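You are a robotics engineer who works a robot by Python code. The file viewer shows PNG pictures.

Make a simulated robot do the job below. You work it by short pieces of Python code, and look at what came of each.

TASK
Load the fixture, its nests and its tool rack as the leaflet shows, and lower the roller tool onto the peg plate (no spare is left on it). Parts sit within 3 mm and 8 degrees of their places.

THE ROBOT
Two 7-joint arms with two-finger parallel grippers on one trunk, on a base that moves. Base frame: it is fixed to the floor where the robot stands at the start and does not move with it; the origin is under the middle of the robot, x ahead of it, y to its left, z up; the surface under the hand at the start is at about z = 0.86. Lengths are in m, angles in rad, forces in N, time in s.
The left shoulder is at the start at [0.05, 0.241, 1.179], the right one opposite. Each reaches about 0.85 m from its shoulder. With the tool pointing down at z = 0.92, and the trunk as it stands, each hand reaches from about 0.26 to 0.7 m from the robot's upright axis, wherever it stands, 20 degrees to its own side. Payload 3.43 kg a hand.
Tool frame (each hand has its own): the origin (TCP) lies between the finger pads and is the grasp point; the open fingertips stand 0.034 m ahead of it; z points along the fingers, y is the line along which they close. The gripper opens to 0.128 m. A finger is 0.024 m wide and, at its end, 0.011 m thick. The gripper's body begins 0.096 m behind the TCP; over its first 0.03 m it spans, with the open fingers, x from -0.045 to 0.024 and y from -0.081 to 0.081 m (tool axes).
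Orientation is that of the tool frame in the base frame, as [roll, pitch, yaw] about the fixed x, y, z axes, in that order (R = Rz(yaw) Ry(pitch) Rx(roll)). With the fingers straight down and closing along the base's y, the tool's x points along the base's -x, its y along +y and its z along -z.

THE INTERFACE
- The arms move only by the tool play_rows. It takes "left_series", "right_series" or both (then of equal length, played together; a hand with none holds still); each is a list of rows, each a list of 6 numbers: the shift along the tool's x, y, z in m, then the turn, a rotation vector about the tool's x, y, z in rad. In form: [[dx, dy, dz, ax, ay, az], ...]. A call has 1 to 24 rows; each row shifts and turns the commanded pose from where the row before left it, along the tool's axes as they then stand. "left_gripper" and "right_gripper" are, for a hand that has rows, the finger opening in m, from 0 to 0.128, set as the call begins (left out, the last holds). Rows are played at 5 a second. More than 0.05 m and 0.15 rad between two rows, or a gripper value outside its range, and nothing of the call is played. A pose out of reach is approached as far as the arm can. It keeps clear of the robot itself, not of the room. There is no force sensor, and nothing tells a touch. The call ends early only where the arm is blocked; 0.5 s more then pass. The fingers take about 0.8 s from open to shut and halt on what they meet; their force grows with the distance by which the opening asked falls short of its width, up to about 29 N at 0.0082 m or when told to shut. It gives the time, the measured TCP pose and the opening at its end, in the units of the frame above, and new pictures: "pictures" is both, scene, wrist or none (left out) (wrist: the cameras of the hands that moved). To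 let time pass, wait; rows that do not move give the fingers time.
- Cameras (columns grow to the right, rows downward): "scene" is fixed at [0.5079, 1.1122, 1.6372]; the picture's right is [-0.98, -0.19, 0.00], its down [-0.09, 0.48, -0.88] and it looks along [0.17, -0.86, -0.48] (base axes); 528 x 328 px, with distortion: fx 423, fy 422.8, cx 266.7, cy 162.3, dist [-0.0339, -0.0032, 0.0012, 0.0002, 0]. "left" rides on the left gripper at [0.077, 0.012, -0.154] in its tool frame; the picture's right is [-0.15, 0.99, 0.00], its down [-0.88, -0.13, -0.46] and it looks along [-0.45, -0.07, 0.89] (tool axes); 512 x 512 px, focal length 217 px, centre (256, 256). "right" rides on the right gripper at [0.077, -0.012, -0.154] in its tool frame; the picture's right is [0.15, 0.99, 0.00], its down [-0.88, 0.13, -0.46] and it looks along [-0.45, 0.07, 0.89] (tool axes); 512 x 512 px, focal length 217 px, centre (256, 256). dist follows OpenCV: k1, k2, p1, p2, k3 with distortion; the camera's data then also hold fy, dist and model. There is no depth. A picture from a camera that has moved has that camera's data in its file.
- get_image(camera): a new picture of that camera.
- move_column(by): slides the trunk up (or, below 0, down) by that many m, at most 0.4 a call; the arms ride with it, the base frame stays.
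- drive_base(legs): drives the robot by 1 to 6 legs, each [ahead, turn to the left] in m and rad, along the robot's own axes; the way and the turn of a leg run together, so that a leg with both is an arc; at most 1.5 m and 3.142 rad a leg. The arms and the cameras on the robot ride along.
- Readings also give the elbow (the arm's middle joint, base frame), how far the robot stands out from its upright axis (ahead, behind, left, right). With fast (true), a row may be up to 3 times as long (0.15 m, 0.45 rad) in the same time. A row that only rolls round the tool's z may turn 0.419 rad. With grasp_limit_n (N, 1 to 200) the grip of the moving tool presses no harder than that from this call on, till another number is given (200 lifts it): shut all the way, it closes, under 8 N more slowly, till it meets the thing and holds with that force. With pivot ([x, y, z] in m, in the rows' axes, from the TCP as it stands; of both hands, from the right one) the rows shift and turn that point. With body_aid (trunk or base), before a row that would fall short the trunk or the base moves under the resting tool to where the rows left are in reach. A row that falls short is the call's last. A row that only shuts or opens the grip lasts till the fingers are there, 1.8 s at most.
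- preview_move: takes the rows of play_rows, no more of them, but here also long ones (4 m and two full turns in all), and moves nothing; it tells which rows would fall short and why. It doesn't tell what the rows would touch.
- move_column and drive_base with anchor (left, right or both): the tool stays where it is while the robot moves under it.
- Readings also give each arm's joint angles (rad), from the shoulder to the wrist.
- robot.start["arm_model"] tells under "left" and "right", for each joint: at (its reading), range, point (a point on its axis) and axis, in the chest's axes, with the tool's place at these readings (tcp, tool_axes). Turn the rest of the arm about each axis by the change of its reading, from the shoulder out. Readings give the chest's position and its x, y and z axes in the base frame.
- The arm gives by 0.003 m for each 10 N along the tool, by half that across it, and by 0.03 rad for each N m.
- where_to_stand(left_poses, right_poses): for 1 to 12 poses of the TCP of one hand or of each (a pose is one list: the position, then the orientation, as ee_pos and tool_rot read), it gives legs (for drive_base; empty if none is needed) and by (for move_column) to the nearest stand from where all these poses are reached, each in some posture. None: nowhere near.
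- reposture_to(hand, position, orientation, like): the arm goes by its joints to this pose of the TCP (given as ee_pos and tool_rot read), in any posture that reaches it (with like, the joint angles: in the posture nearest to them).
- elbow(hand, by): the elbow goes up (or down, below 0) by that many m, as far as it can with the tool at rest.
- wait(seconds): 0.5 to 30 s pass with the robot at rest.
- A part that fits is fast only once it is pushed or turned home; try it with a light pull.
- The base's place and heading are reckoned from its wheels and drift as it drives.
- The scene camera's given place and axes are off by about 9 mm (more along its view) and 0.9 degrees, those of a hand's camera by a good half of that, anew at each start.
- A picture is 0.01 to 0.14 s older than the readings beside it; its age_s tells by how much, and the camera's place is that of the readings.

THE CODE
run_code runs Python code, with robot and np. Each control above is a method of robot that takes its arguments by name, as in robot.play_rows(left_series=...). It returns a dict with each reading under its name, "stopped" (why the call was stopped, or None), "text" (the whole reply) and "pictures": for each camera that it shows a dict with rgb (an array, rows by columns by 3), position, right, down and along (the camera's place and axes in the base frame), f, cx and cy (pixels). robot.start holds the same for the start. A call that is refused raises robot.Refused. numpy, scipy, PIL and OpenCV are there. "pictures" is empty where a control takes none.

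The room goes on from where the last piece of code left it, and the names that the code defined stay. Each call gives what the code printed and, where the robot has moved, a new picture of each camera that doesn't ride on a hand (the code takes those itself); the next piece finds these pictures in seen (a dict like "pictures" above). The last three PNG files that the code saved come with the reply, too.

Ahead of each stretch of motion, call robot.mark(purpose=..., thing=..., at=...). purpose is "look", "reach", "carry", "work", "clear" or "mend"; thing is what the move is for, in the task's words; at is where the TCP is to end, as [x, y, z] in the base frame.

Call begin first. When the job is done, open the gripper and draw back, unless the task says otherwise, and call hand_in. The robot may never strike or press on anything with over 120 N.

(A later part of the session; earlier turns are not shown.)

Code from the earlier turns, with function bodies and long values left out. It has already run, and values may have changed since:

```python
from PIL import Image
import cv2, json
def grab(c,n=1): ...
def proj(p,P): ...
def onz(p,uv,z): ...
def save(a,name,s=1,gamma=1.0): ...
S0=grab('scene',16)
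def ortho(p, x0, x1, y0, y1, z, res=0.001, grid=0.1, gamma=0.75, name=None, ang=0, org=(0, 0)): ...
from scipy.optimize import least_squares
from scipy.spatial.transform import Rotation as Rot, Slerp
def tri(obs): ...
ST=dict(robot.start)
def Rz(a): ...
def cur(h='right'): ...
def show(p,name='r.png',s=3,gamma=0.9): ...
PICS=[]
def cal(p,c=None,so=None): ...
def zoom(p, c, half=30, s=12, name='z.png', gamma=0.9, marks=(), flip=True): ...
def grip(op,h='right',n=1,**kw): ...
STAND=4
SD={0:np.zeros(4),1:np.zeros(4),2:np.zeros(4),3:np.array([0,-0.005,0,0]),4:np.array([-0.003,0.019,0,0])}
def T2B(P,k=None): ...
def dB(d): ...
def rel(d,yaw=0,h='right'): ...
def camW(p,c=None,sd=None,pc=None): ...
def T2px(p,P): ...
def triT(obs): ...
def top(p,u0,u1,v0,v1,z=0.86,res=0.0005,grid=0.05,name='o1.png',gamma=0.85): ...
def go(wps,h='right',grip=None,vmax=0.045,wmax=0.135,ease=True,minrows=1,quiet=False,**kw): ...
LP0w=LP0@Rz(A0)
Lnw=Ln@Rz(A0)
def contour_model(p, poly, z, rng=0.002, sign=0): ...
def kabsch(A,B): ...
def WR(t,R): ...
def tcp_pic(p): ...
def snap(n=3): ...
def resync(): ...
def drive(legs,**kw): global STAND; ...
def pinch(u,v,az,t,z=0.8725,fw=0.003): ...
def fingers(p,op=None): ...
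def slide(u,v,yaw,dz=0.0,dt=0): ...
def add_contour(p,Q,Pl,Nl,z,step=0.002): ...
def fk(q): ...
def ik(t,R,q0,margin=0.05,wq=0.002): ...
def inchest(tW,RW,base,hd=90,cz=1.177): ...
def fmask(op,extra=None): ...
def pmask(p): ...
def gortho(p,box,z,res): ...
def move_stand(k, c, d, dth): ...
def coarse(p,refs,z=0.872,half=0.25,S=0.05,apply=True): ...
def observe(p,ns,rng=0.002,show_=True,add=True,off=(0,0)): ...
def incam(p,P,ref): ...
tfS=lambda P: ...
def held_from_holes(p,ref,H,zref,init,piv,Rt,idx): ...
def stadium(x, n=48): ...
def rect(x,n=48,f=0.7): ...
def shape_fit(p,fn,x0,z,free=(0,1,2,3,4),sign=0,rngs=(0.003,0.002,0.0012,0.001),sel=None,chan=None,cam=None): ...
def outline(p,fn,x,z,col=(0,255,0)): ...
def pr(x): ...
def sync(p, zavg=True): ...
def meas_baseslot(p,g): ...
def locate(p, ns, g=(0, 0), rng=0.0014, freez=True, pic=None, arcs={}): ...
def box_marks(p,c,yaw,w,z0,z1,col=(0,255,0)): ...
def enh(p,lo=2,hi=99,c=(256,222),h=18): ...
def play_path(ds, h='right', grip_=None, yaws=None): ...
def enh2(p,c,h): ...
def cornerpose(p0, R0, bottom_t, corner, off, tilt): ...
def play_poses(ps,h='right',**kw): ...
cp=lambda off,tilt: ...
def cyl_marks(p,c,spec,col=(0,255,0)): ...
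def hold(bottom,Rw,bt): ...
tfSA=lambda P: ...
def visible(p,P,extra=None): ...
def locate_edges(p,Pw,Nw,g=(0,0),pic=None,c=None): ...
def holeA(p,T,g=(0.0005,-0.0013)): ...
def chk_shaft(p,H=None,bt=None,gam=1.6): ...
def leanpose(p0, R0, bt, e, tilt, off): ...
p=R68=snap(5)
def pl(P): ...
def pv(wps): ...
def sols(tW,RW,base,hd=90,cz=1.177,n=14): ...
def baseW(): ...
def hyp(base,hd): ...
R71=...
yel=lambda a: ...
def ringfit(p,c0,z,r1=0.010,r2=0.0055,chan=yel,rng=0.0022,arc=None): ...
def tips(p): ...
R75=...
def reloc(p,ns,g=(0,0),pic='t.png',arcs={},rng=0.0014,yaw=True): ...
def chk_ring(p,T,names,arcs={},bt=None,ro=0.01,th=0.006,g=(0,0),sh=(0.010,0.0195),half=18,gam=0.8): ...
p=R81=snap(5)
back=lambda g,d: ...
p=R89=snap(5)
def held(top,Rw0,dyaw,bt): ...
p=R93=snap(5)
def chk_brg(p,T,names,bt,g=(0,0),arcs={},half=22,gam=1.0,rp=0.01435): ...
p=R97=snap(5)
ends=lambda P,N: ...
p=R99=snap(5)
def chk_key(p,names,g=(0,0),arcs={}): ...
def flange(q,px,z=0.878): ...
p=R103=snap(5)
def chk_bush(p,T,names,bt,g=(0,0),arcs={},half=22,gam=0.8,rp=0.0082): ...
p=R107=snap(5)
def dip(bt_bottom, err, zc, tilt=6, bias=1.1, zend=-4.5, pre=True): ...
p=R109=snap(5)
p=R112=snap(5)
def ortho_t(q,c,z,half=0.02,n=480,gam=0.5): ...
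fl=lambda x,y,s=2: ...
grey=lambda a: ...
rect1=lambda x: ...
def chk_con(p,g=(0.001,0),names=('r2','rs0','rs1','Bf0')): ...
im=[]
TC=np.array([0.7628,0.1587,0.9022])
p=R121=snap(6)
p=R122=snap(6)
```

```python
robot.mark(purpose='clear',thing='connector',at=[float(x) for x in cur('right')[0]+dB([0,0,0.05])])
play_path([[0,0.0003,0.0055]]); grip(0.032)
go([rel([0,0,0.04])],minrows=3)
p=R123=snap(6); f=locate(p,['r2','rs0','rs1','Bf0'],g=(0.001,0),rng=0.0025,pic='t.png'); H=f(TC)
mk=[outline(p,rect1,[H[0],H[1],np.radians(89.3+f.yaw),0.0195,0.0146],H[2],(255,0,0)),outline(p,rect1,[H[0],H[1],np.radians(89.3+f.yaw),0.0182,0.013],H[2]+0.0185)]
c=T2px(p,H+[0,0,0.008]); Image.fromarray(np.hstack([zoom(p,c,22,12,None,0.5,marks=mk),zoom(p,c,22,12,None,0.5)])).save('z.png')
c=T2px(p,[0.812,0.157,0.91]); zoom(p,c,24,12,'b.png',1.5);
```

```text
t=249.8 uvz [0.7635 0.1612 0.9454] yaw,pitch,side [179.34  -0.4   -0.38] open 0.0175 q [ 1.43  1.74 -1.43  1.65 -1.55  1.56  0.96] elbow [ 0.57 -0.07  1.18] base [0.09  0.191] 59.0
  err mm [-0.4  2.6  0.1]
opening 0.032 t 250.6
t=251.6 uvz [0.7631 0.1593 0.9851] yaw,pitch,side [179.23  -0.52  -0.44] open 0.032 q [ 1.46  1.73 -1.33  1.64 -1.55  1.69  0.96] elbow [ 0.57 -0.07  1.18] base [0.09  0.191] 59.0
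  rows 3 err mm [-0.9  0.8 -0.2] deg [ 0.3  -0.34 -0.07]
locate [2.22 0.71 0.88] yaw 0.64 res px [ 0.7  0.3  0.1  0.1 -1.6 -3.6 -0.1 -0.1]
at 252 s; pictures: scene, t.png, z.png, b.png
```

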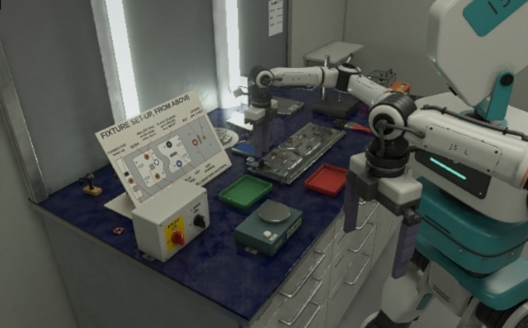

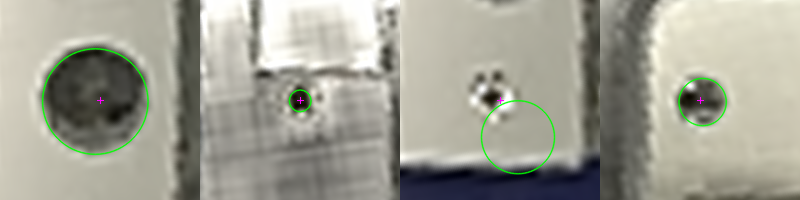

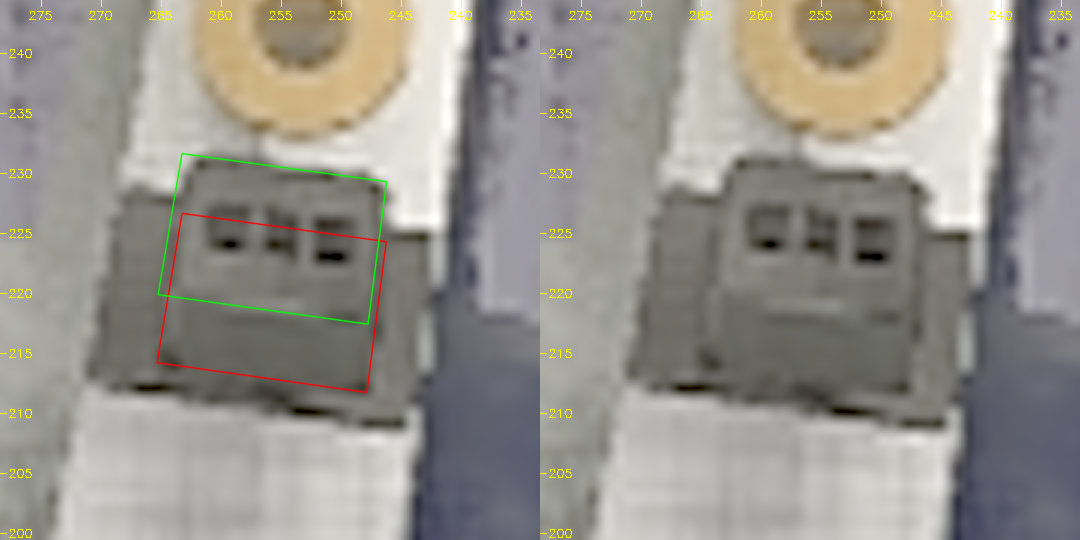

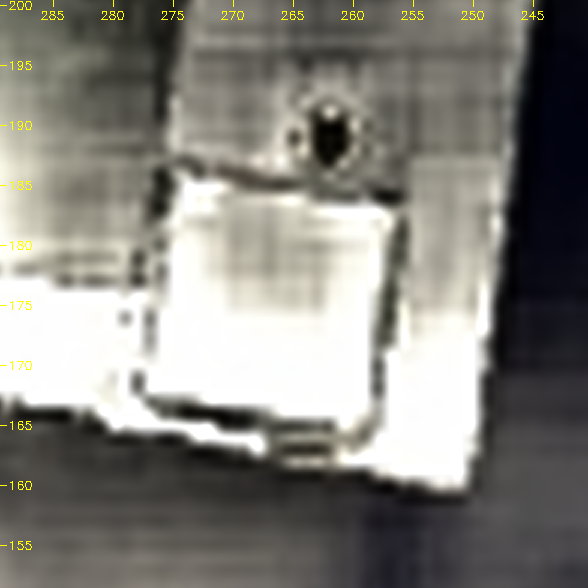

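```python
ims=[]
for q in (R123,R121,R107,R109,R112,R68):
    c=T2px(q,[0.812,0.155,0.907]); ims.append(zoom(q,c,21,11,None,2.5 if q is not R68 else 1.0))
Image.fromarray(np.vstack([np.hstack(ims[:3]),np.hstack(ims[3:6])])).save('b.png')
s=grab('scene',16); 
cs=proj(s,T2B([0.812,0.157,0.905])); print(cs)
save(s['rgb'][int(cs[1])-18:int(cs[1])+30,int(cs[0])-20:int(cs[0])+45],'c.png',16,0.7)
```

```text
[247.11191202 172.99353547]
at 252 s; pictures: b.png, c.png
```

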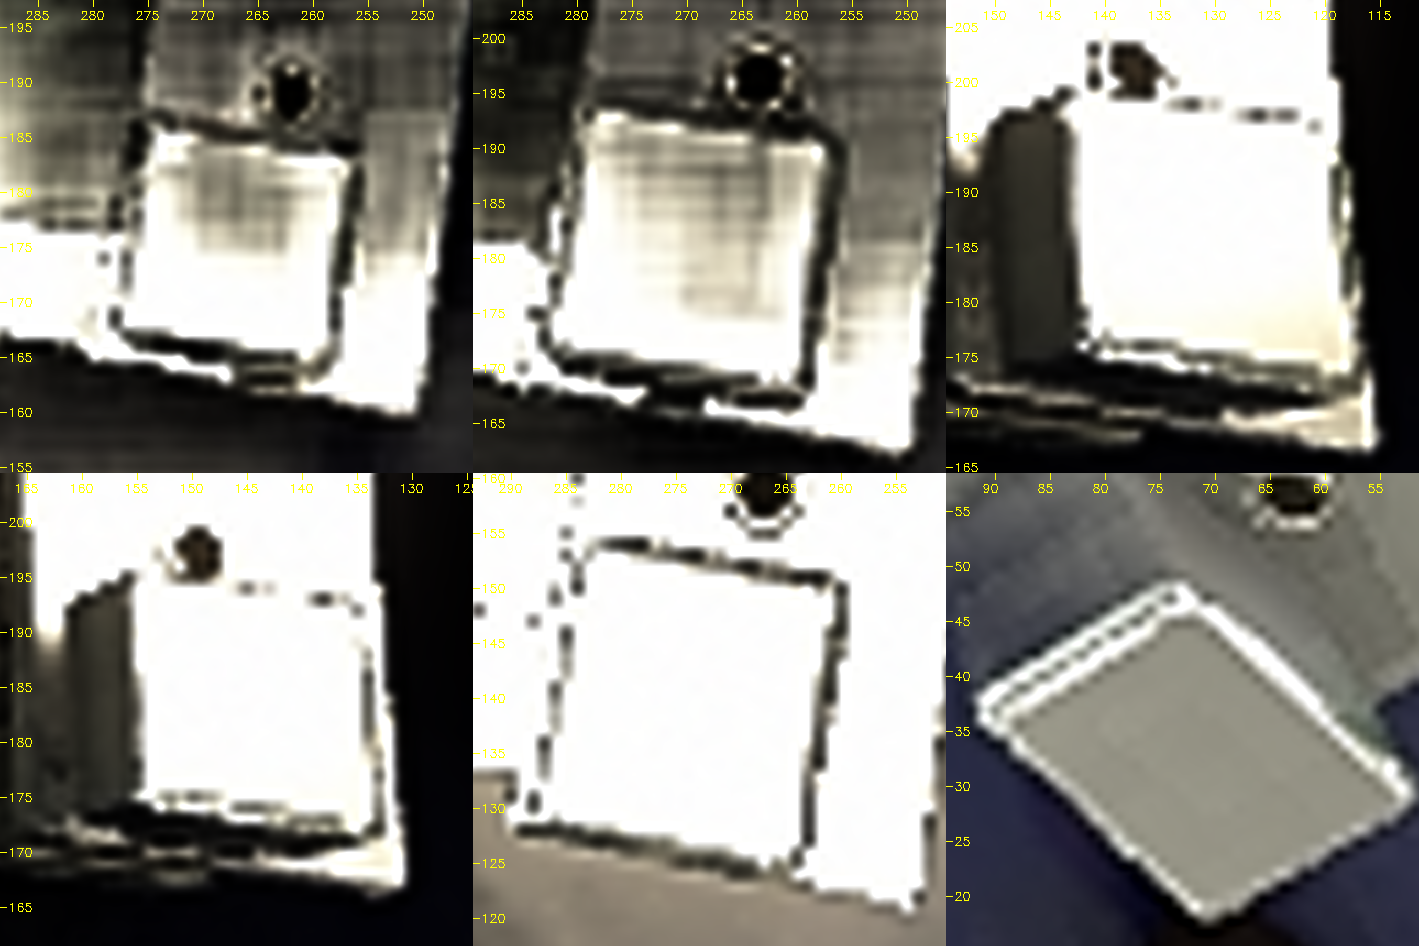

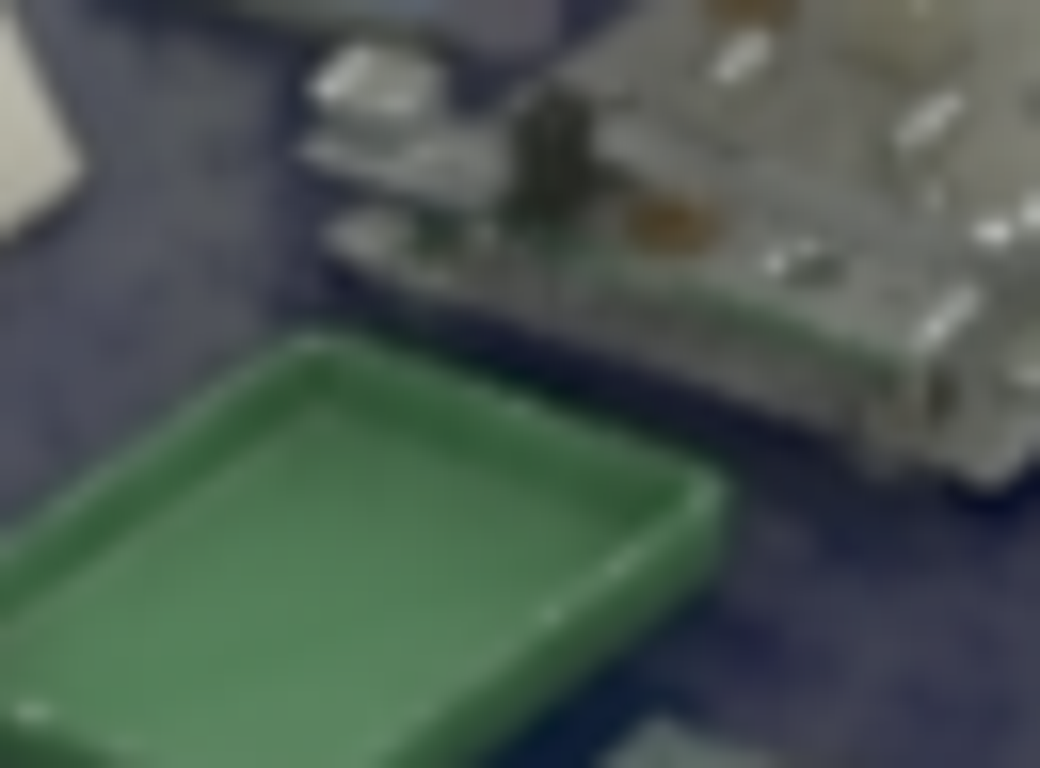

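```python
show(R89,'a.png',2.2,0.7); show(R103,'b.png',2.2,0.7); show(R97,'c.png',2.2,0.7)
```

```text
at 252 s; pictures: a.png, b.png, c.png
```

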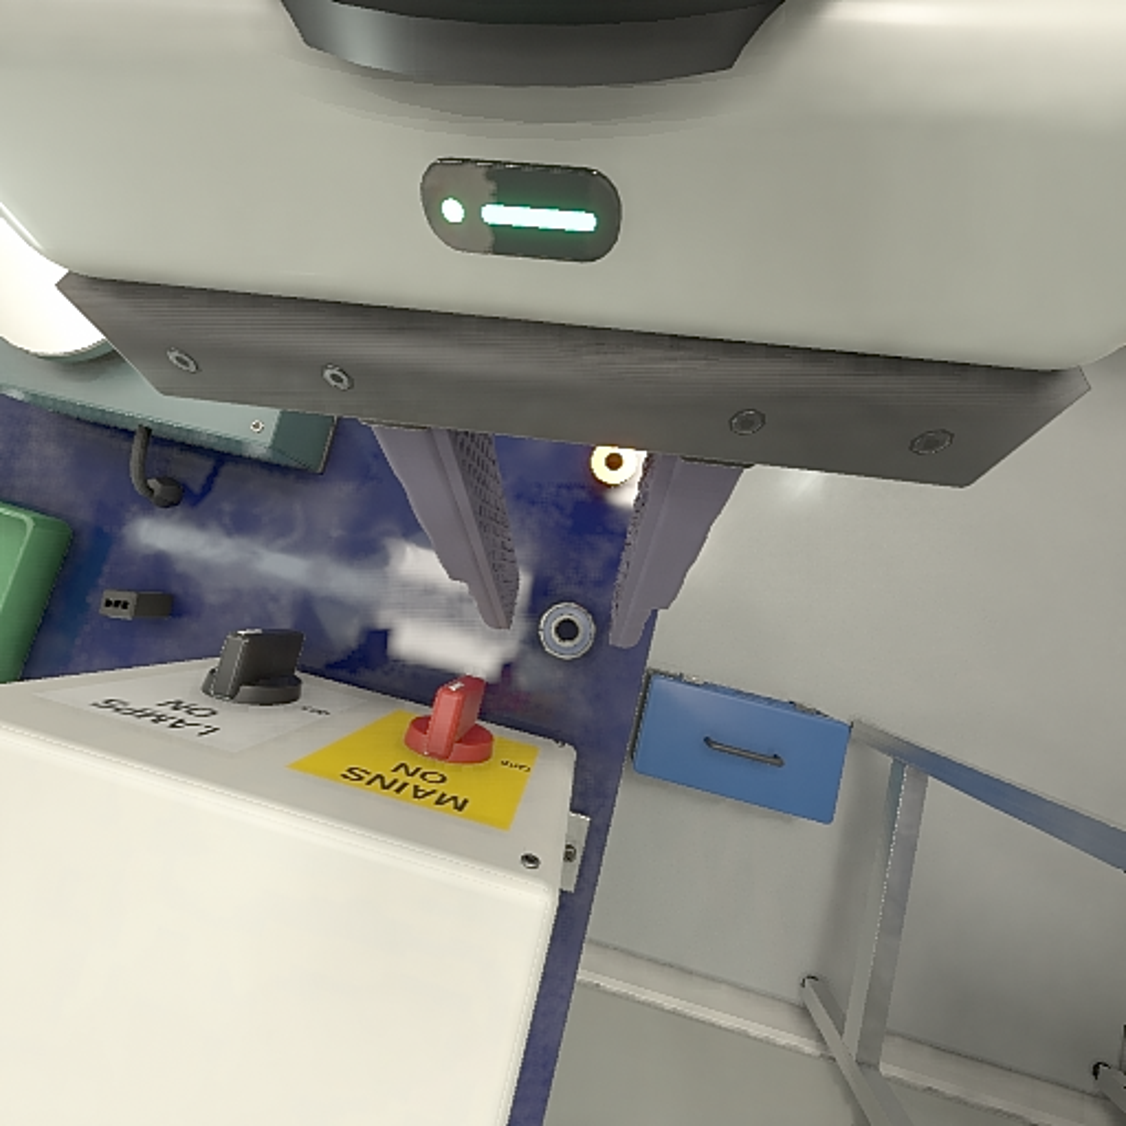

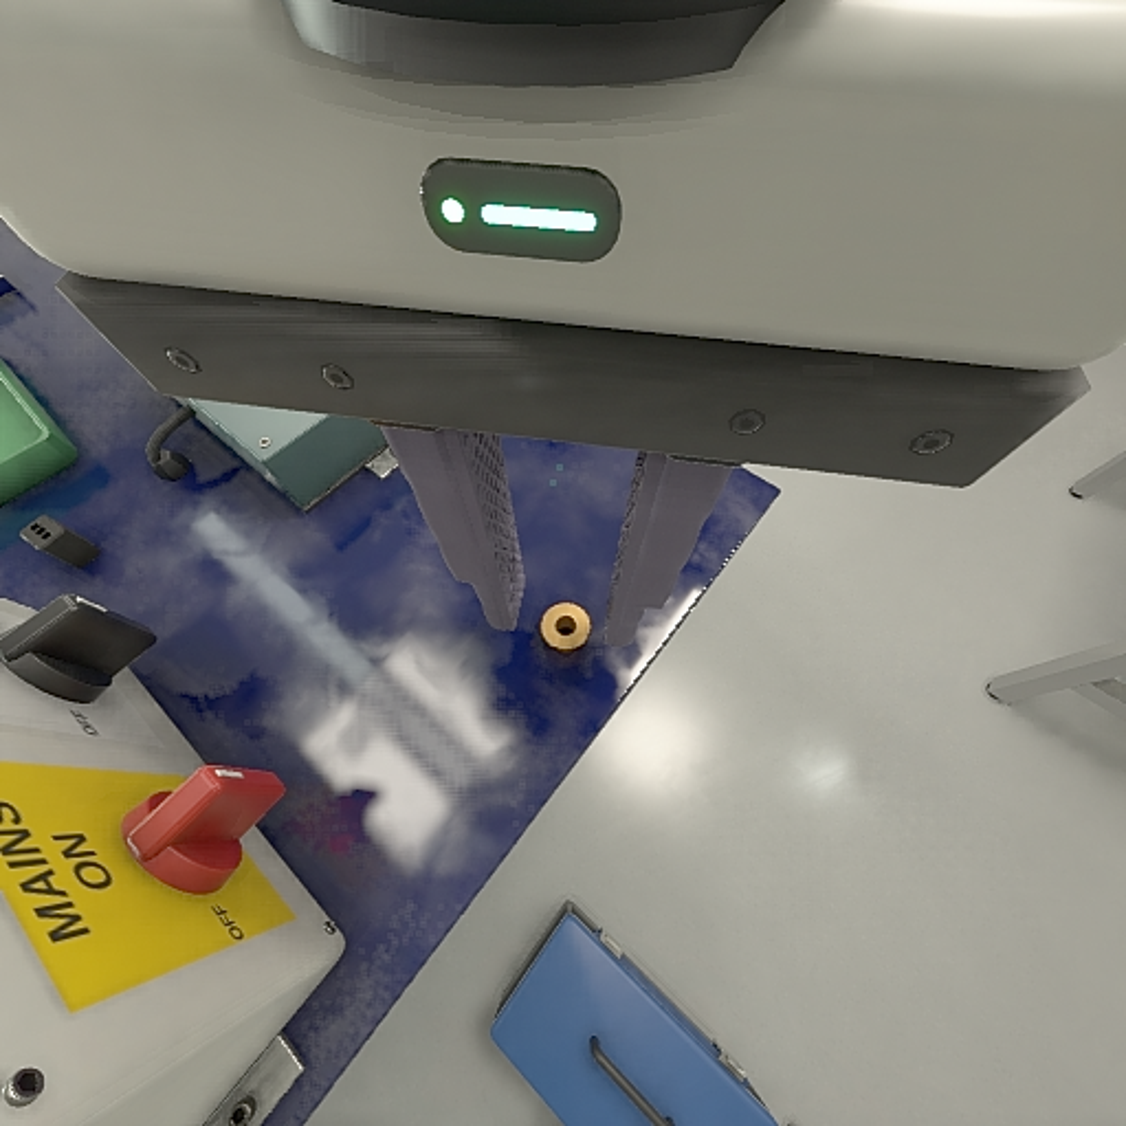

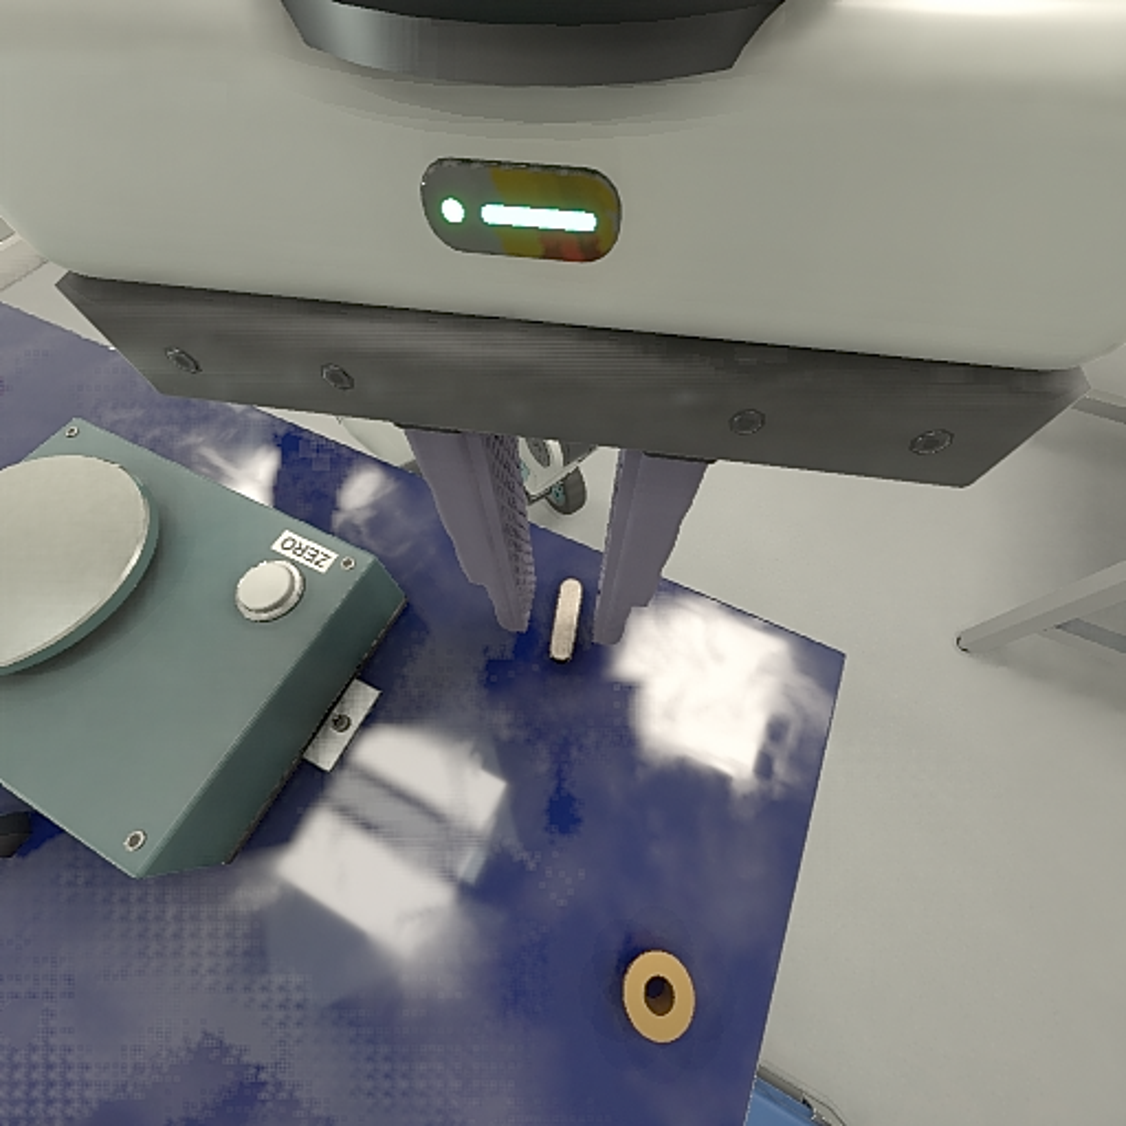

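```python
pl_=grab('left',4)
q=dict(pl_); q['caled']=True; q['stand']=STAND; q['id']=-1
try:
    cl=camW(q)
except Exception as e: print(e)
ims=[]
for c in (camW(R89),camW(R103),camW(R97),cl):
    ims.append(ortho(c,-0.7,1.5,0.3,1.9,0.0,0.004,0.2,0.7))
Image.fromarray(np.hstack(ims)).save('o1.png'); save(pl_['rgb'][::-1,::-1],'a.png',2,0.7)
print(cl['position'],cl['along'])
```

```text
[0.17863771 0.54913555 1.2924    ] [ 0.28684473  0.35347221 -0.8904    ]
at 252 s; pictures: o1.png, a.png
```

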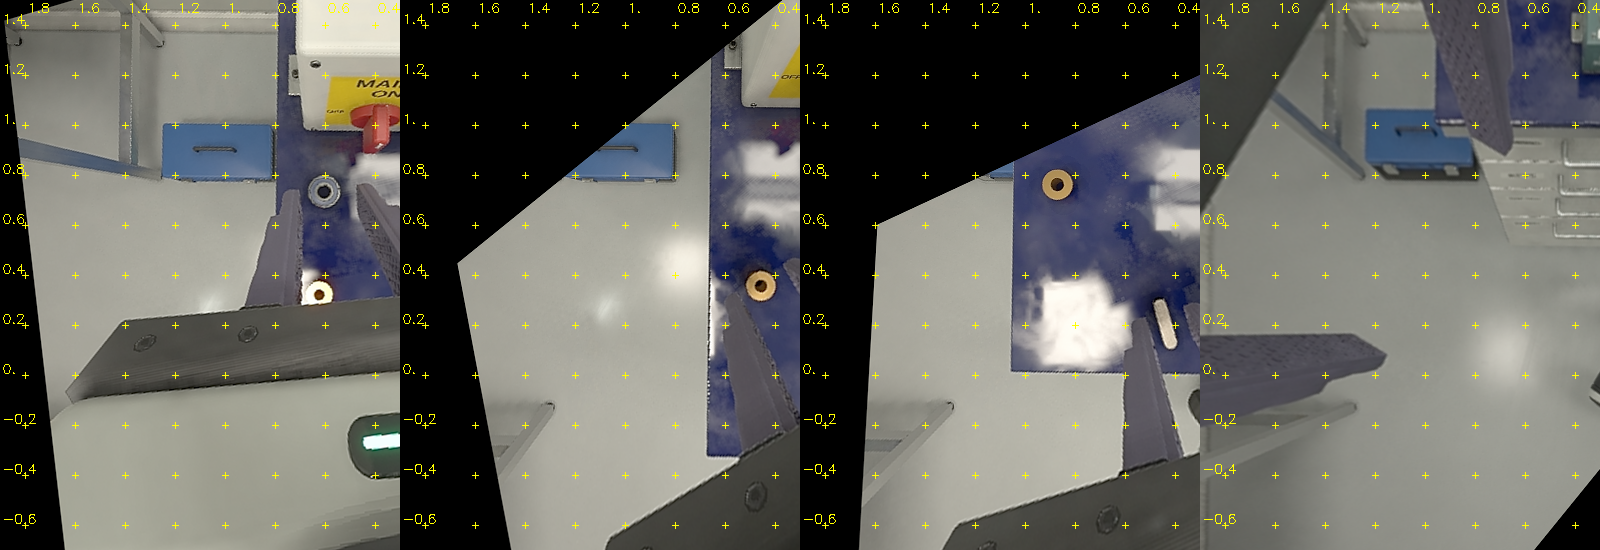

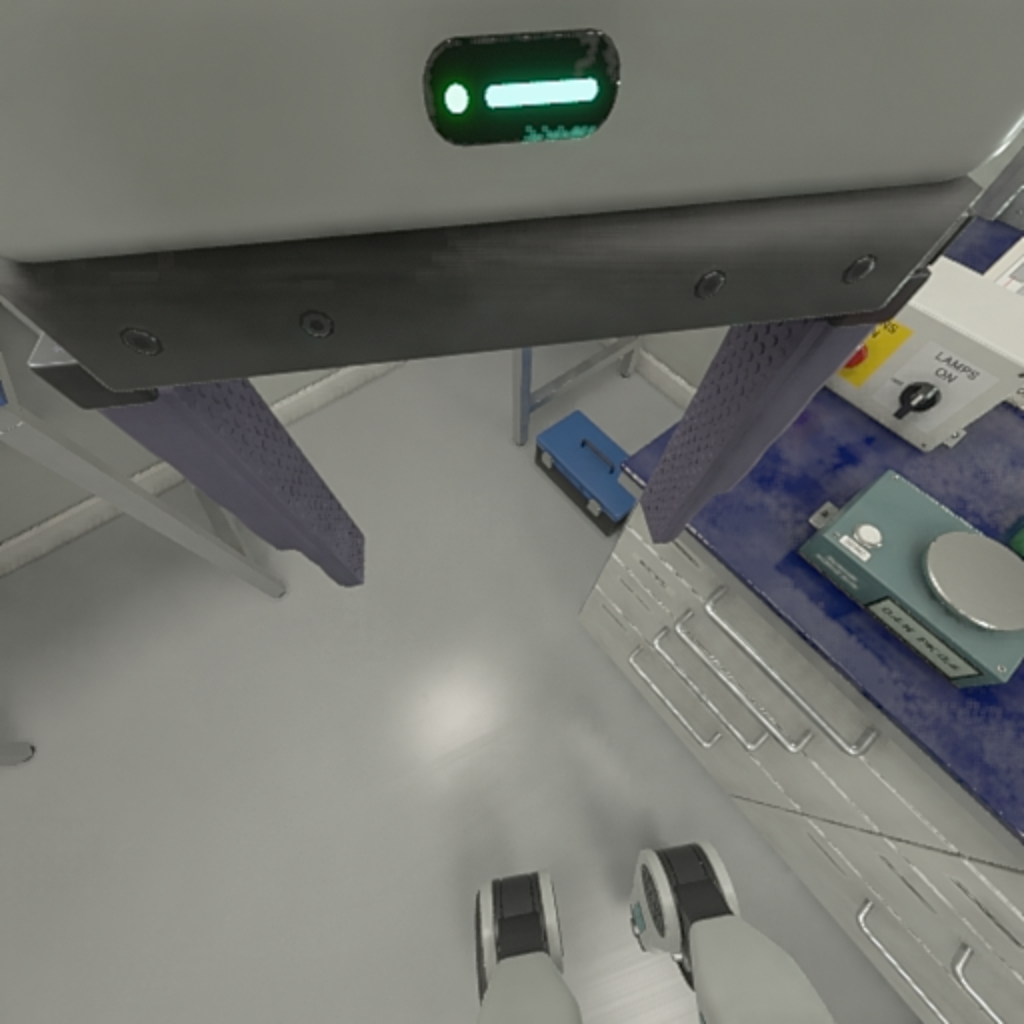

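```python
for n in ('S0','S1','S2','S3'):
    v=globals()[n]; print(n,type(v), list(v.keys()) if isinstance(v,dict) else '')
print(ST['stands out'], ST['left_ee_pos'], ST['left_joint angles'])
ims=[np.asarray(globals()[n]['rgb'])[:,300:528] for n in ('S0','S1','S2','S3') if isinstance(globals()[n],dict)]
save(np.hstack(ims),'a.png',1.7,0.65)
show(R71,'b.png',2,0.7)
```

```text
S0 <class 'dict'> ['position', 'right', 'down', 'along', 'f', 'cx', 'cy', 'fy', 'dist', 'model', 'age_s', 'rgb']
S1 <class 'dict'> ['position', 'right', 'down', 'along', 'f', 'cx', 'cy', 'fy', 'dist', 'model', 'age_s', 'rgb']
S2 <class 'dict'> ['position', 'right', 'down', 'along', 'f', 'cx', 'cy', 'fy', 'dist', 'model', 'age_s', 'rgb']
S3 <class 'dict'> ['position', 'right', 'down', 'along', 'f', 'cx', 'cy', 'fy', 'dist', 'model', 'age_s', 'rgb']
[0.476, 0.28, 0.421, 0.68] [0.4075, 0.5199, 1.1369] [2.173, 0.447, -1.73, 1.597, 2.114, -1.669, 1.136]
at 252 s; pictures: a.png, b.png
```

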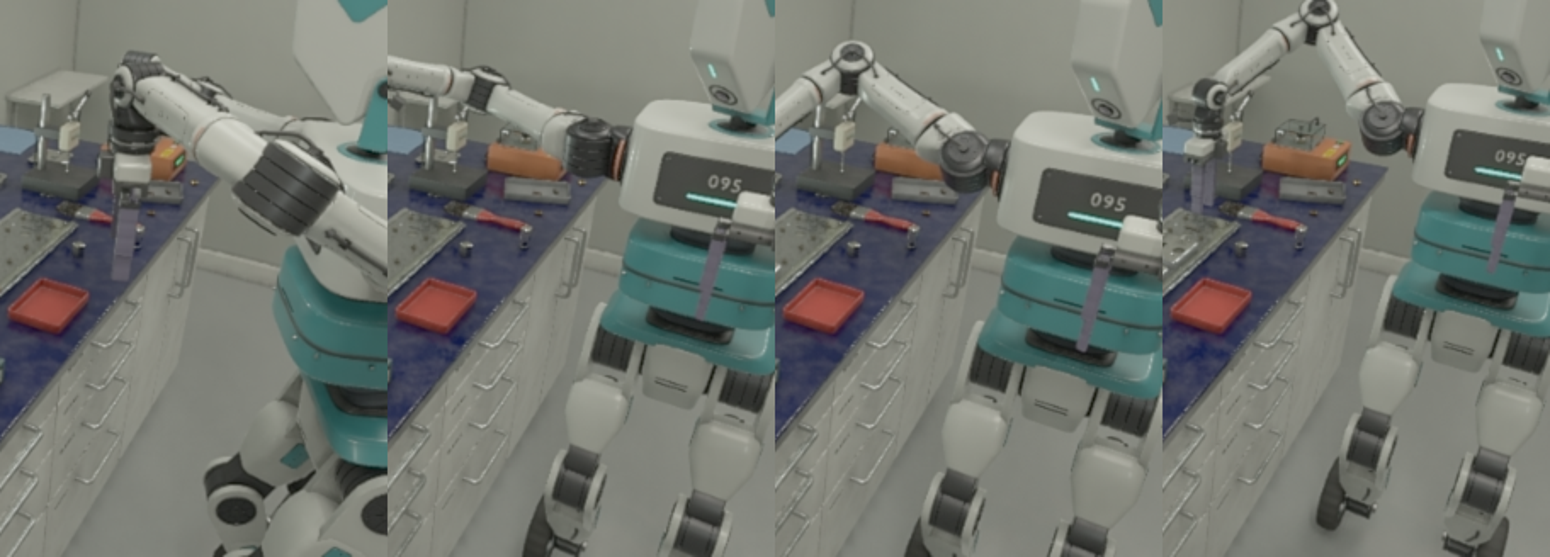

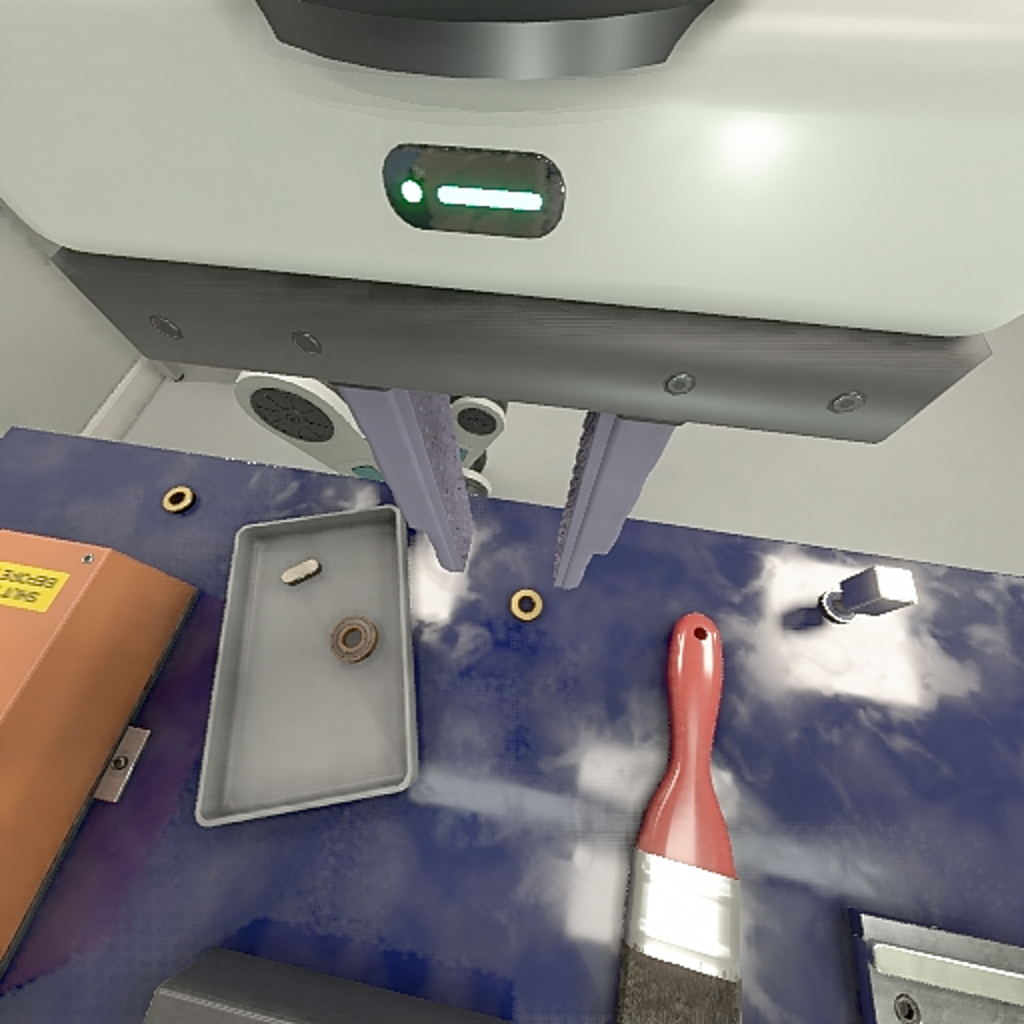

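```python
def camR(p,base=None):
    q=cal(p); b=p['base'] if base is None else base; Q=Rz(b[2]); q=dict(q)
    q.update(position=Q.T@(q['position']-[b[0],b[1],0]),right=Q.T@q['right'],down=Q.T@q['down'],along=Q.T@q['along']); return q
ql=dict(pl_); ql['caled']=True; cL=camR(ql,ST['robot x, y, heading'])
print('knee',tri([(camR(R71),fl(478,418)),(camR(R81),fl(850,556)),(cL,fl(648,893))]))
print('hip',tri([(camR(R71),fl(291,407)),(camR(R99),fl(28,454))]))
for z in (0.1,0.0): print('wheel',onz(camR(R81),fl(812,605),z),onz(camR(R97),fl(560,490,2.2),z))
for px in ((520,873),(680,845),(478,900),(735,880)):
    print(px,[onz(cL,fl(*px),z).round(3) for z in (0.3,0.35)])
Image.fromarray(np.hstack([zoom(R81,fl(880,540),80,3,None,0.7),zoom(R93,fl(100,330),80,3,None,0.7),zoom(R75,fl(300,410),80,3,None,0.7)])).save('z.png')
```

```text
knee (array([ 0.1542699 , -0.01184611,  0.55279995]), [array([-6.7,  0.5]), array([ 7.6, 16.8]), array([13.,  4.])])
hip (array([-0.05926166, -0.17584992,  0.71869692]), [array([-1.8, -2.1]), array([4.4, 0.8])])
wheel [0.01170657 0.18606434 0.1       ] [0.0180417  0.18306143 0.1       ]
wheel [-0.05028071  0.2275691   0.        ] [-0.04130842  0.22272427  0.        ]
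(520, 873) [array([0.129, 0.125, 0.3  ]), array([0.14 , 0.124, 0.35 ])]
(680, 845) [array([ 0.127, -0.173,  0.3  ]), array([ 0.138, -0.159,  0.35 ])]
(478, 900) [array([0.102, 0.203, 0.3  ]), array([0.115, 0.199, 0.35 ])]
(735, 880) [array([ 0.064, -0.255,  0.3  ]), array([ 0.079, -0.236,  0.35 ])]
at 252 s; pictures: z.png
```

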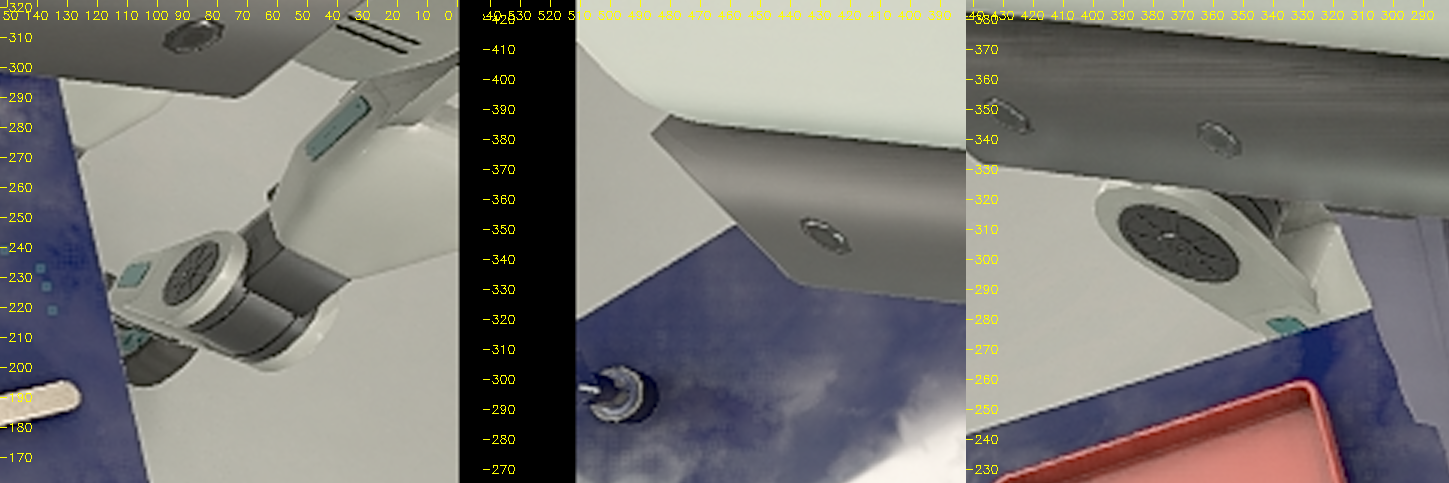

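```python
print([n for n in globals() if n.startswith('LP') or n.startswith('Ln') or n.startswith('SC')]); print(LP0w,Lnw)
sW=dict(S0); sW['caled']=True; sW['stand']=0; cS=camW(sW); print(cS['position'],SD[0])
KP={'bush1':[0.854,0.2295,0.875],'bush2':[0.605,0.647,0.875],'blue':[0.6926,0.6427,0.8675],'black':[0.6245,0.5468,0.8675],'key':[0.5,0.5667,0.867],'con':[0.729,0.4177,0.88],'boxb':[0.7497,0.659,0.86],'boxt':[0.7497,0.659,0.98],'gauge':[0.812,0.154,0.912]}
im=np.clip((np.asarray(S0['rgb'],np.float32)/255)**0.65*255,0,255).astype(np.uint8)
u0,v0=20,80; sc=5; big=cv2.resize(im[v0:300,u0:300],None,fx=sc,fy=sc,interpolation=cv2.INTER_CUBIC)
for k,P in KP.items():
    uv=proj(cS,np.array(P)); print(k,uv.round(1)); cv2.drawMarker(big,(int((uv[0]-u0+0.5)*sc),int((uv[1]-v0+0.5)*sc)),(255,0,255),cv2.MARKER_CROSS,9,1)
Image.fromarray(big).save('a.png')
```

```text
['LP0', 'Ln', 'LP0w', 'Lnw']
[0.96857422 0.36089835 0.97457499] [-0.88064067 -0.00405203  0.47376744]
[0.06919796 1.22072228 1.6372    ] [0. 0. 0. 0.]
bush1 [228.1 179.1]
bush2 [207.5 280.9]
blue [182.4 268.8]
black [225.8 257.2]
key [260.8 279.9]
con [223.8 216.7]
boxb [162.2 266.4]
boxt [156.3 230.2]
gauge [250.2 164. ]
at 252 s; pictures: a.png
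```

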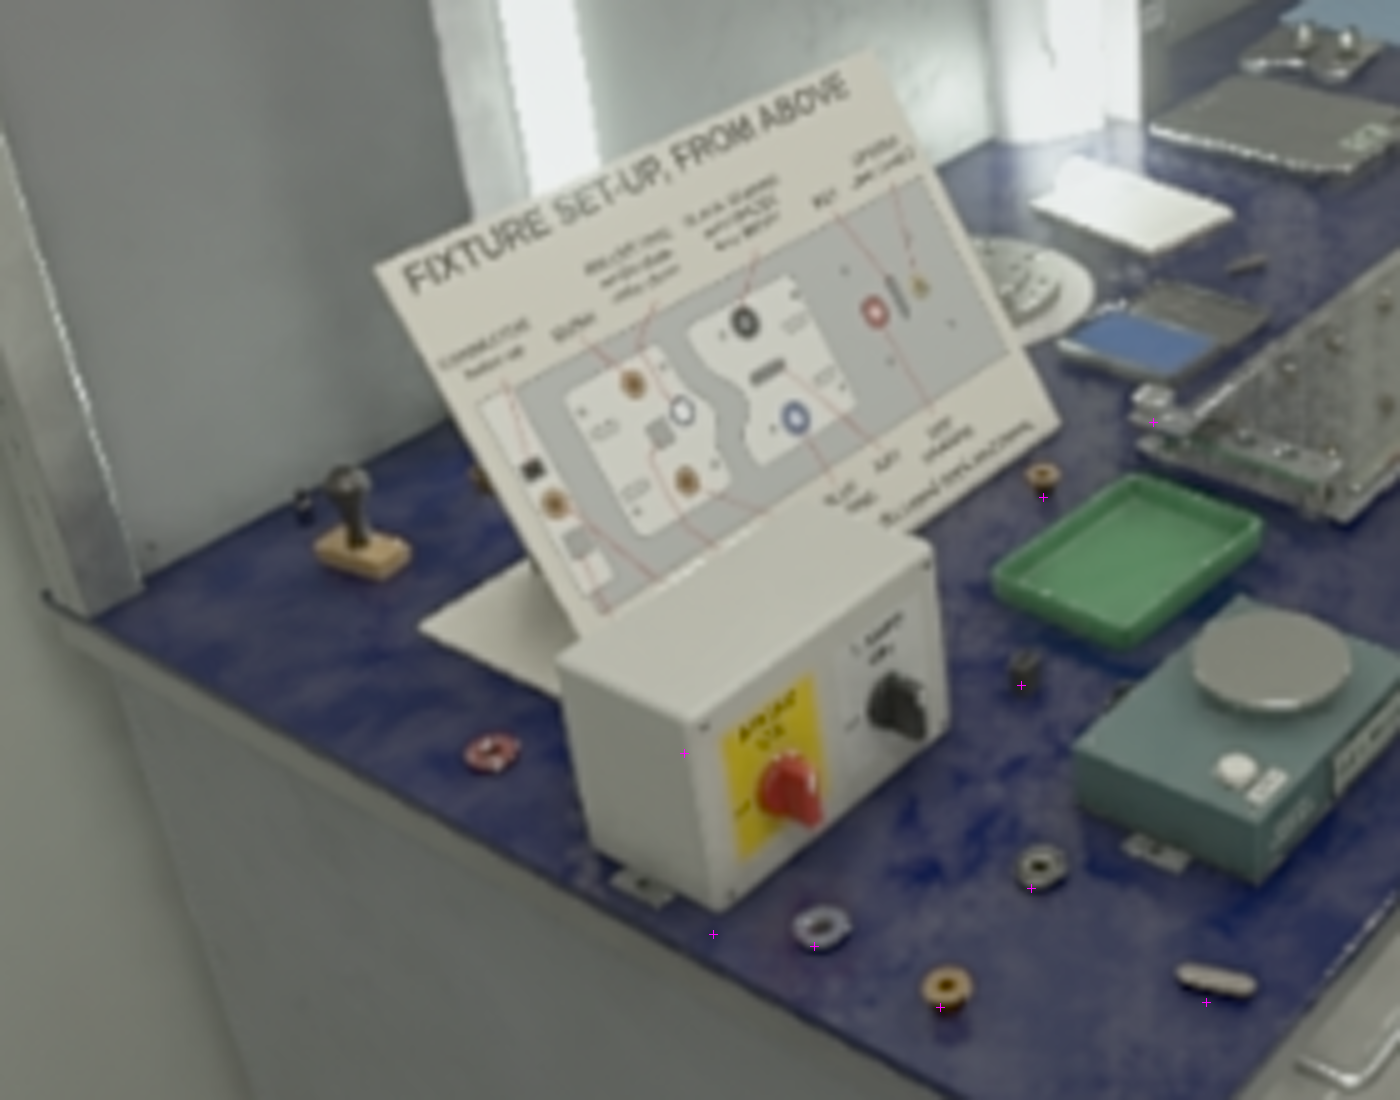

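```python
bp=lambda x,y:np.array([x/5+u0-0.5,y/5+v0-0.5])
ob={'bush1':(1042,474),'bush2':(946,986),'blue':(821,927),'black':(1040,865),'key':(1216,978),'con':(1025,660),'boxb':(720,910),'boxt':(688,722),'gauge':(1153,396)}
def adj(y):
    q=dict(cS); Q=Rot.from_rotvec(y[3:]).as_matrix(); q.update(position=cS['position']+y[:3],right=Q@cS['right'],down=Q@cS['down'],along=Q@cS['along']); return q
s_=least_squares(lambda y:np.r_[np.concatenate([proj(adj(y),np.array(KP[k]))-bp(*ob[k]) for k in ob])/0.5,y[:3]/0.012,y[3:]/0.02],np.zeros(6)); SCW=adj(s_.x); print(s_.x.round(4),(s_.fun[:-6]*0.5).round(1))
for nm,px,z in (('red',(492,752),0.8675),('shaft top?',(303,497),0.882),('shaft base',(305,517),0.86),('bush3 top',(487,470),0.875),('bush3 base',(487,490),0.86),('stamp c',(363,545),0.875),('stamp l',(315,548),0.872),('stamp r',(411,548),0.872),('stamp f',(383,580),0.86),('foot',(420,627),0.863),('post near',(90,618),0.86),('post r',(143,583),0.86),('wall',(440,425),0.86),('corner',(45,598),0.86),('leaf BR',(1060,425),0.865)):
    print(nm,onz(SCW,bp(*px),z).round(3))
for z in (0.93,0.94,0.95): print('stamp top',onz(SCW,bp(346,470),z).round(3))
def onplane(c,uv,P0,n):
    a=onz(c,uv,0.0); o=c['position']; d=a-o; return o+d*((P0-o)@n)/(d@n)
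for nm,px in (('TL',(376,268)),('TR',(868,52)),('BR',(1060,425)),('left mid',(580,630))): print(nm,onplane(SCW,bp(*px),LP0w,Lnw).round(3))
print('toolbox',triT([(R89,fl(652,673,2.2)),(R103,fl(570,908,2.2))]),tri([(camW(R89),fl(832,822,2.2)),(cl,fl(578,410))]),tri([(camW(R89),fl(850,724,2.2)),(cl,fl(536,440))]))
```

```text
[ 0.0162  0.0031 -0.0105  0.0039  0.0085 -0.0081] [ 0.3 -0.2  0.4 -0.5 -0.3 -0.8 -0.4 -0.2  0.1 -0.  -0.   0.2 -0.6  0.2
  0.1  1.1  0.3  0.2]
red [0.944 0.637 0.868]
shaft top? [1.25  0.53  0.882]
shaft base [1.261 0.526 0.86 ]
bush3 top [1.182 0.432 0.875]
bush3 base [1.183 0.435 0.86 ]
stamp c [1.176 0.541 0.875]
stamp l [1.204 0.558 0.872]
stamp r [1.151 0.524 0.872]
stamp f [1.152 0.548 0.86 ]
foot [1.085 0.573 0.863]
post near [1.275 0.677 0.86 ]
post r [1.282 0.635 0.86 ]
wall [1.284 0.391 0.86 ]
corner [1.32 0.68 0.86]
leaf BR [0.894 0.155 0.865]
stamp top [1.179 0.539 0.93 ]
stamp top [1.163 0.549 0.94 ]
stamp top [1.148 0.559 0.95 ]
TL [1.047 0.576 1.122]
TR [1.048 0.157 1.12 ]
BR [0.905 0.141 0.855]
left mid [0.936 0.569 0.915]
toolbox (array([0.77515423, 0.80161507, 0.07579126]), [array([0.1, 0.3]), array([ 0.1, -0.4])]) (array([0.95171846, 1.15345113, 0.16611458]), [array([1.5, 0.6]), array([0.4, 0.7])]) (array([0.77502542, 1.16197494, 0.14741367]), [array([2.3, 0.7]), array([0.7, 1.1])])
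at 252 s; pictures: none, as the robot has not moved
```

```python
t_,R_,pts=fk(np.array(ST['right_joint angles'])); print(pts.round(3),t_.round(3))
print(np.linalg.norm(pts[3]-pts[1]),np.linalg.norm(pts[5]-pts[3]),np.linalg.norm(t_-pts[5]))
s=grab('scene',10); save(s['rgb'][40:170,225:400],'a.png',7,0.7)
save(s['rgb'][0:230,0:260],'b.png',4.5,0.7)
```

```text
[[ 0.05  -0.177  0.   ]
 [ 0.05  -0.241  0.   ]
 [ 0.036 -0.333  0.002]
 [ 0.021 -0.55   0.008]
 [ 0.115 -0.578  0.021]
 [ 0.316 -0.595  0.046]
 [ 0.317 -0.595 -0.009]] [ 0.318 -0.596 -0.19 ]
0.3106448308199324 0.30065008570136403 0.23600006720768024
at 252 s; pictures: a.png, b.png
```

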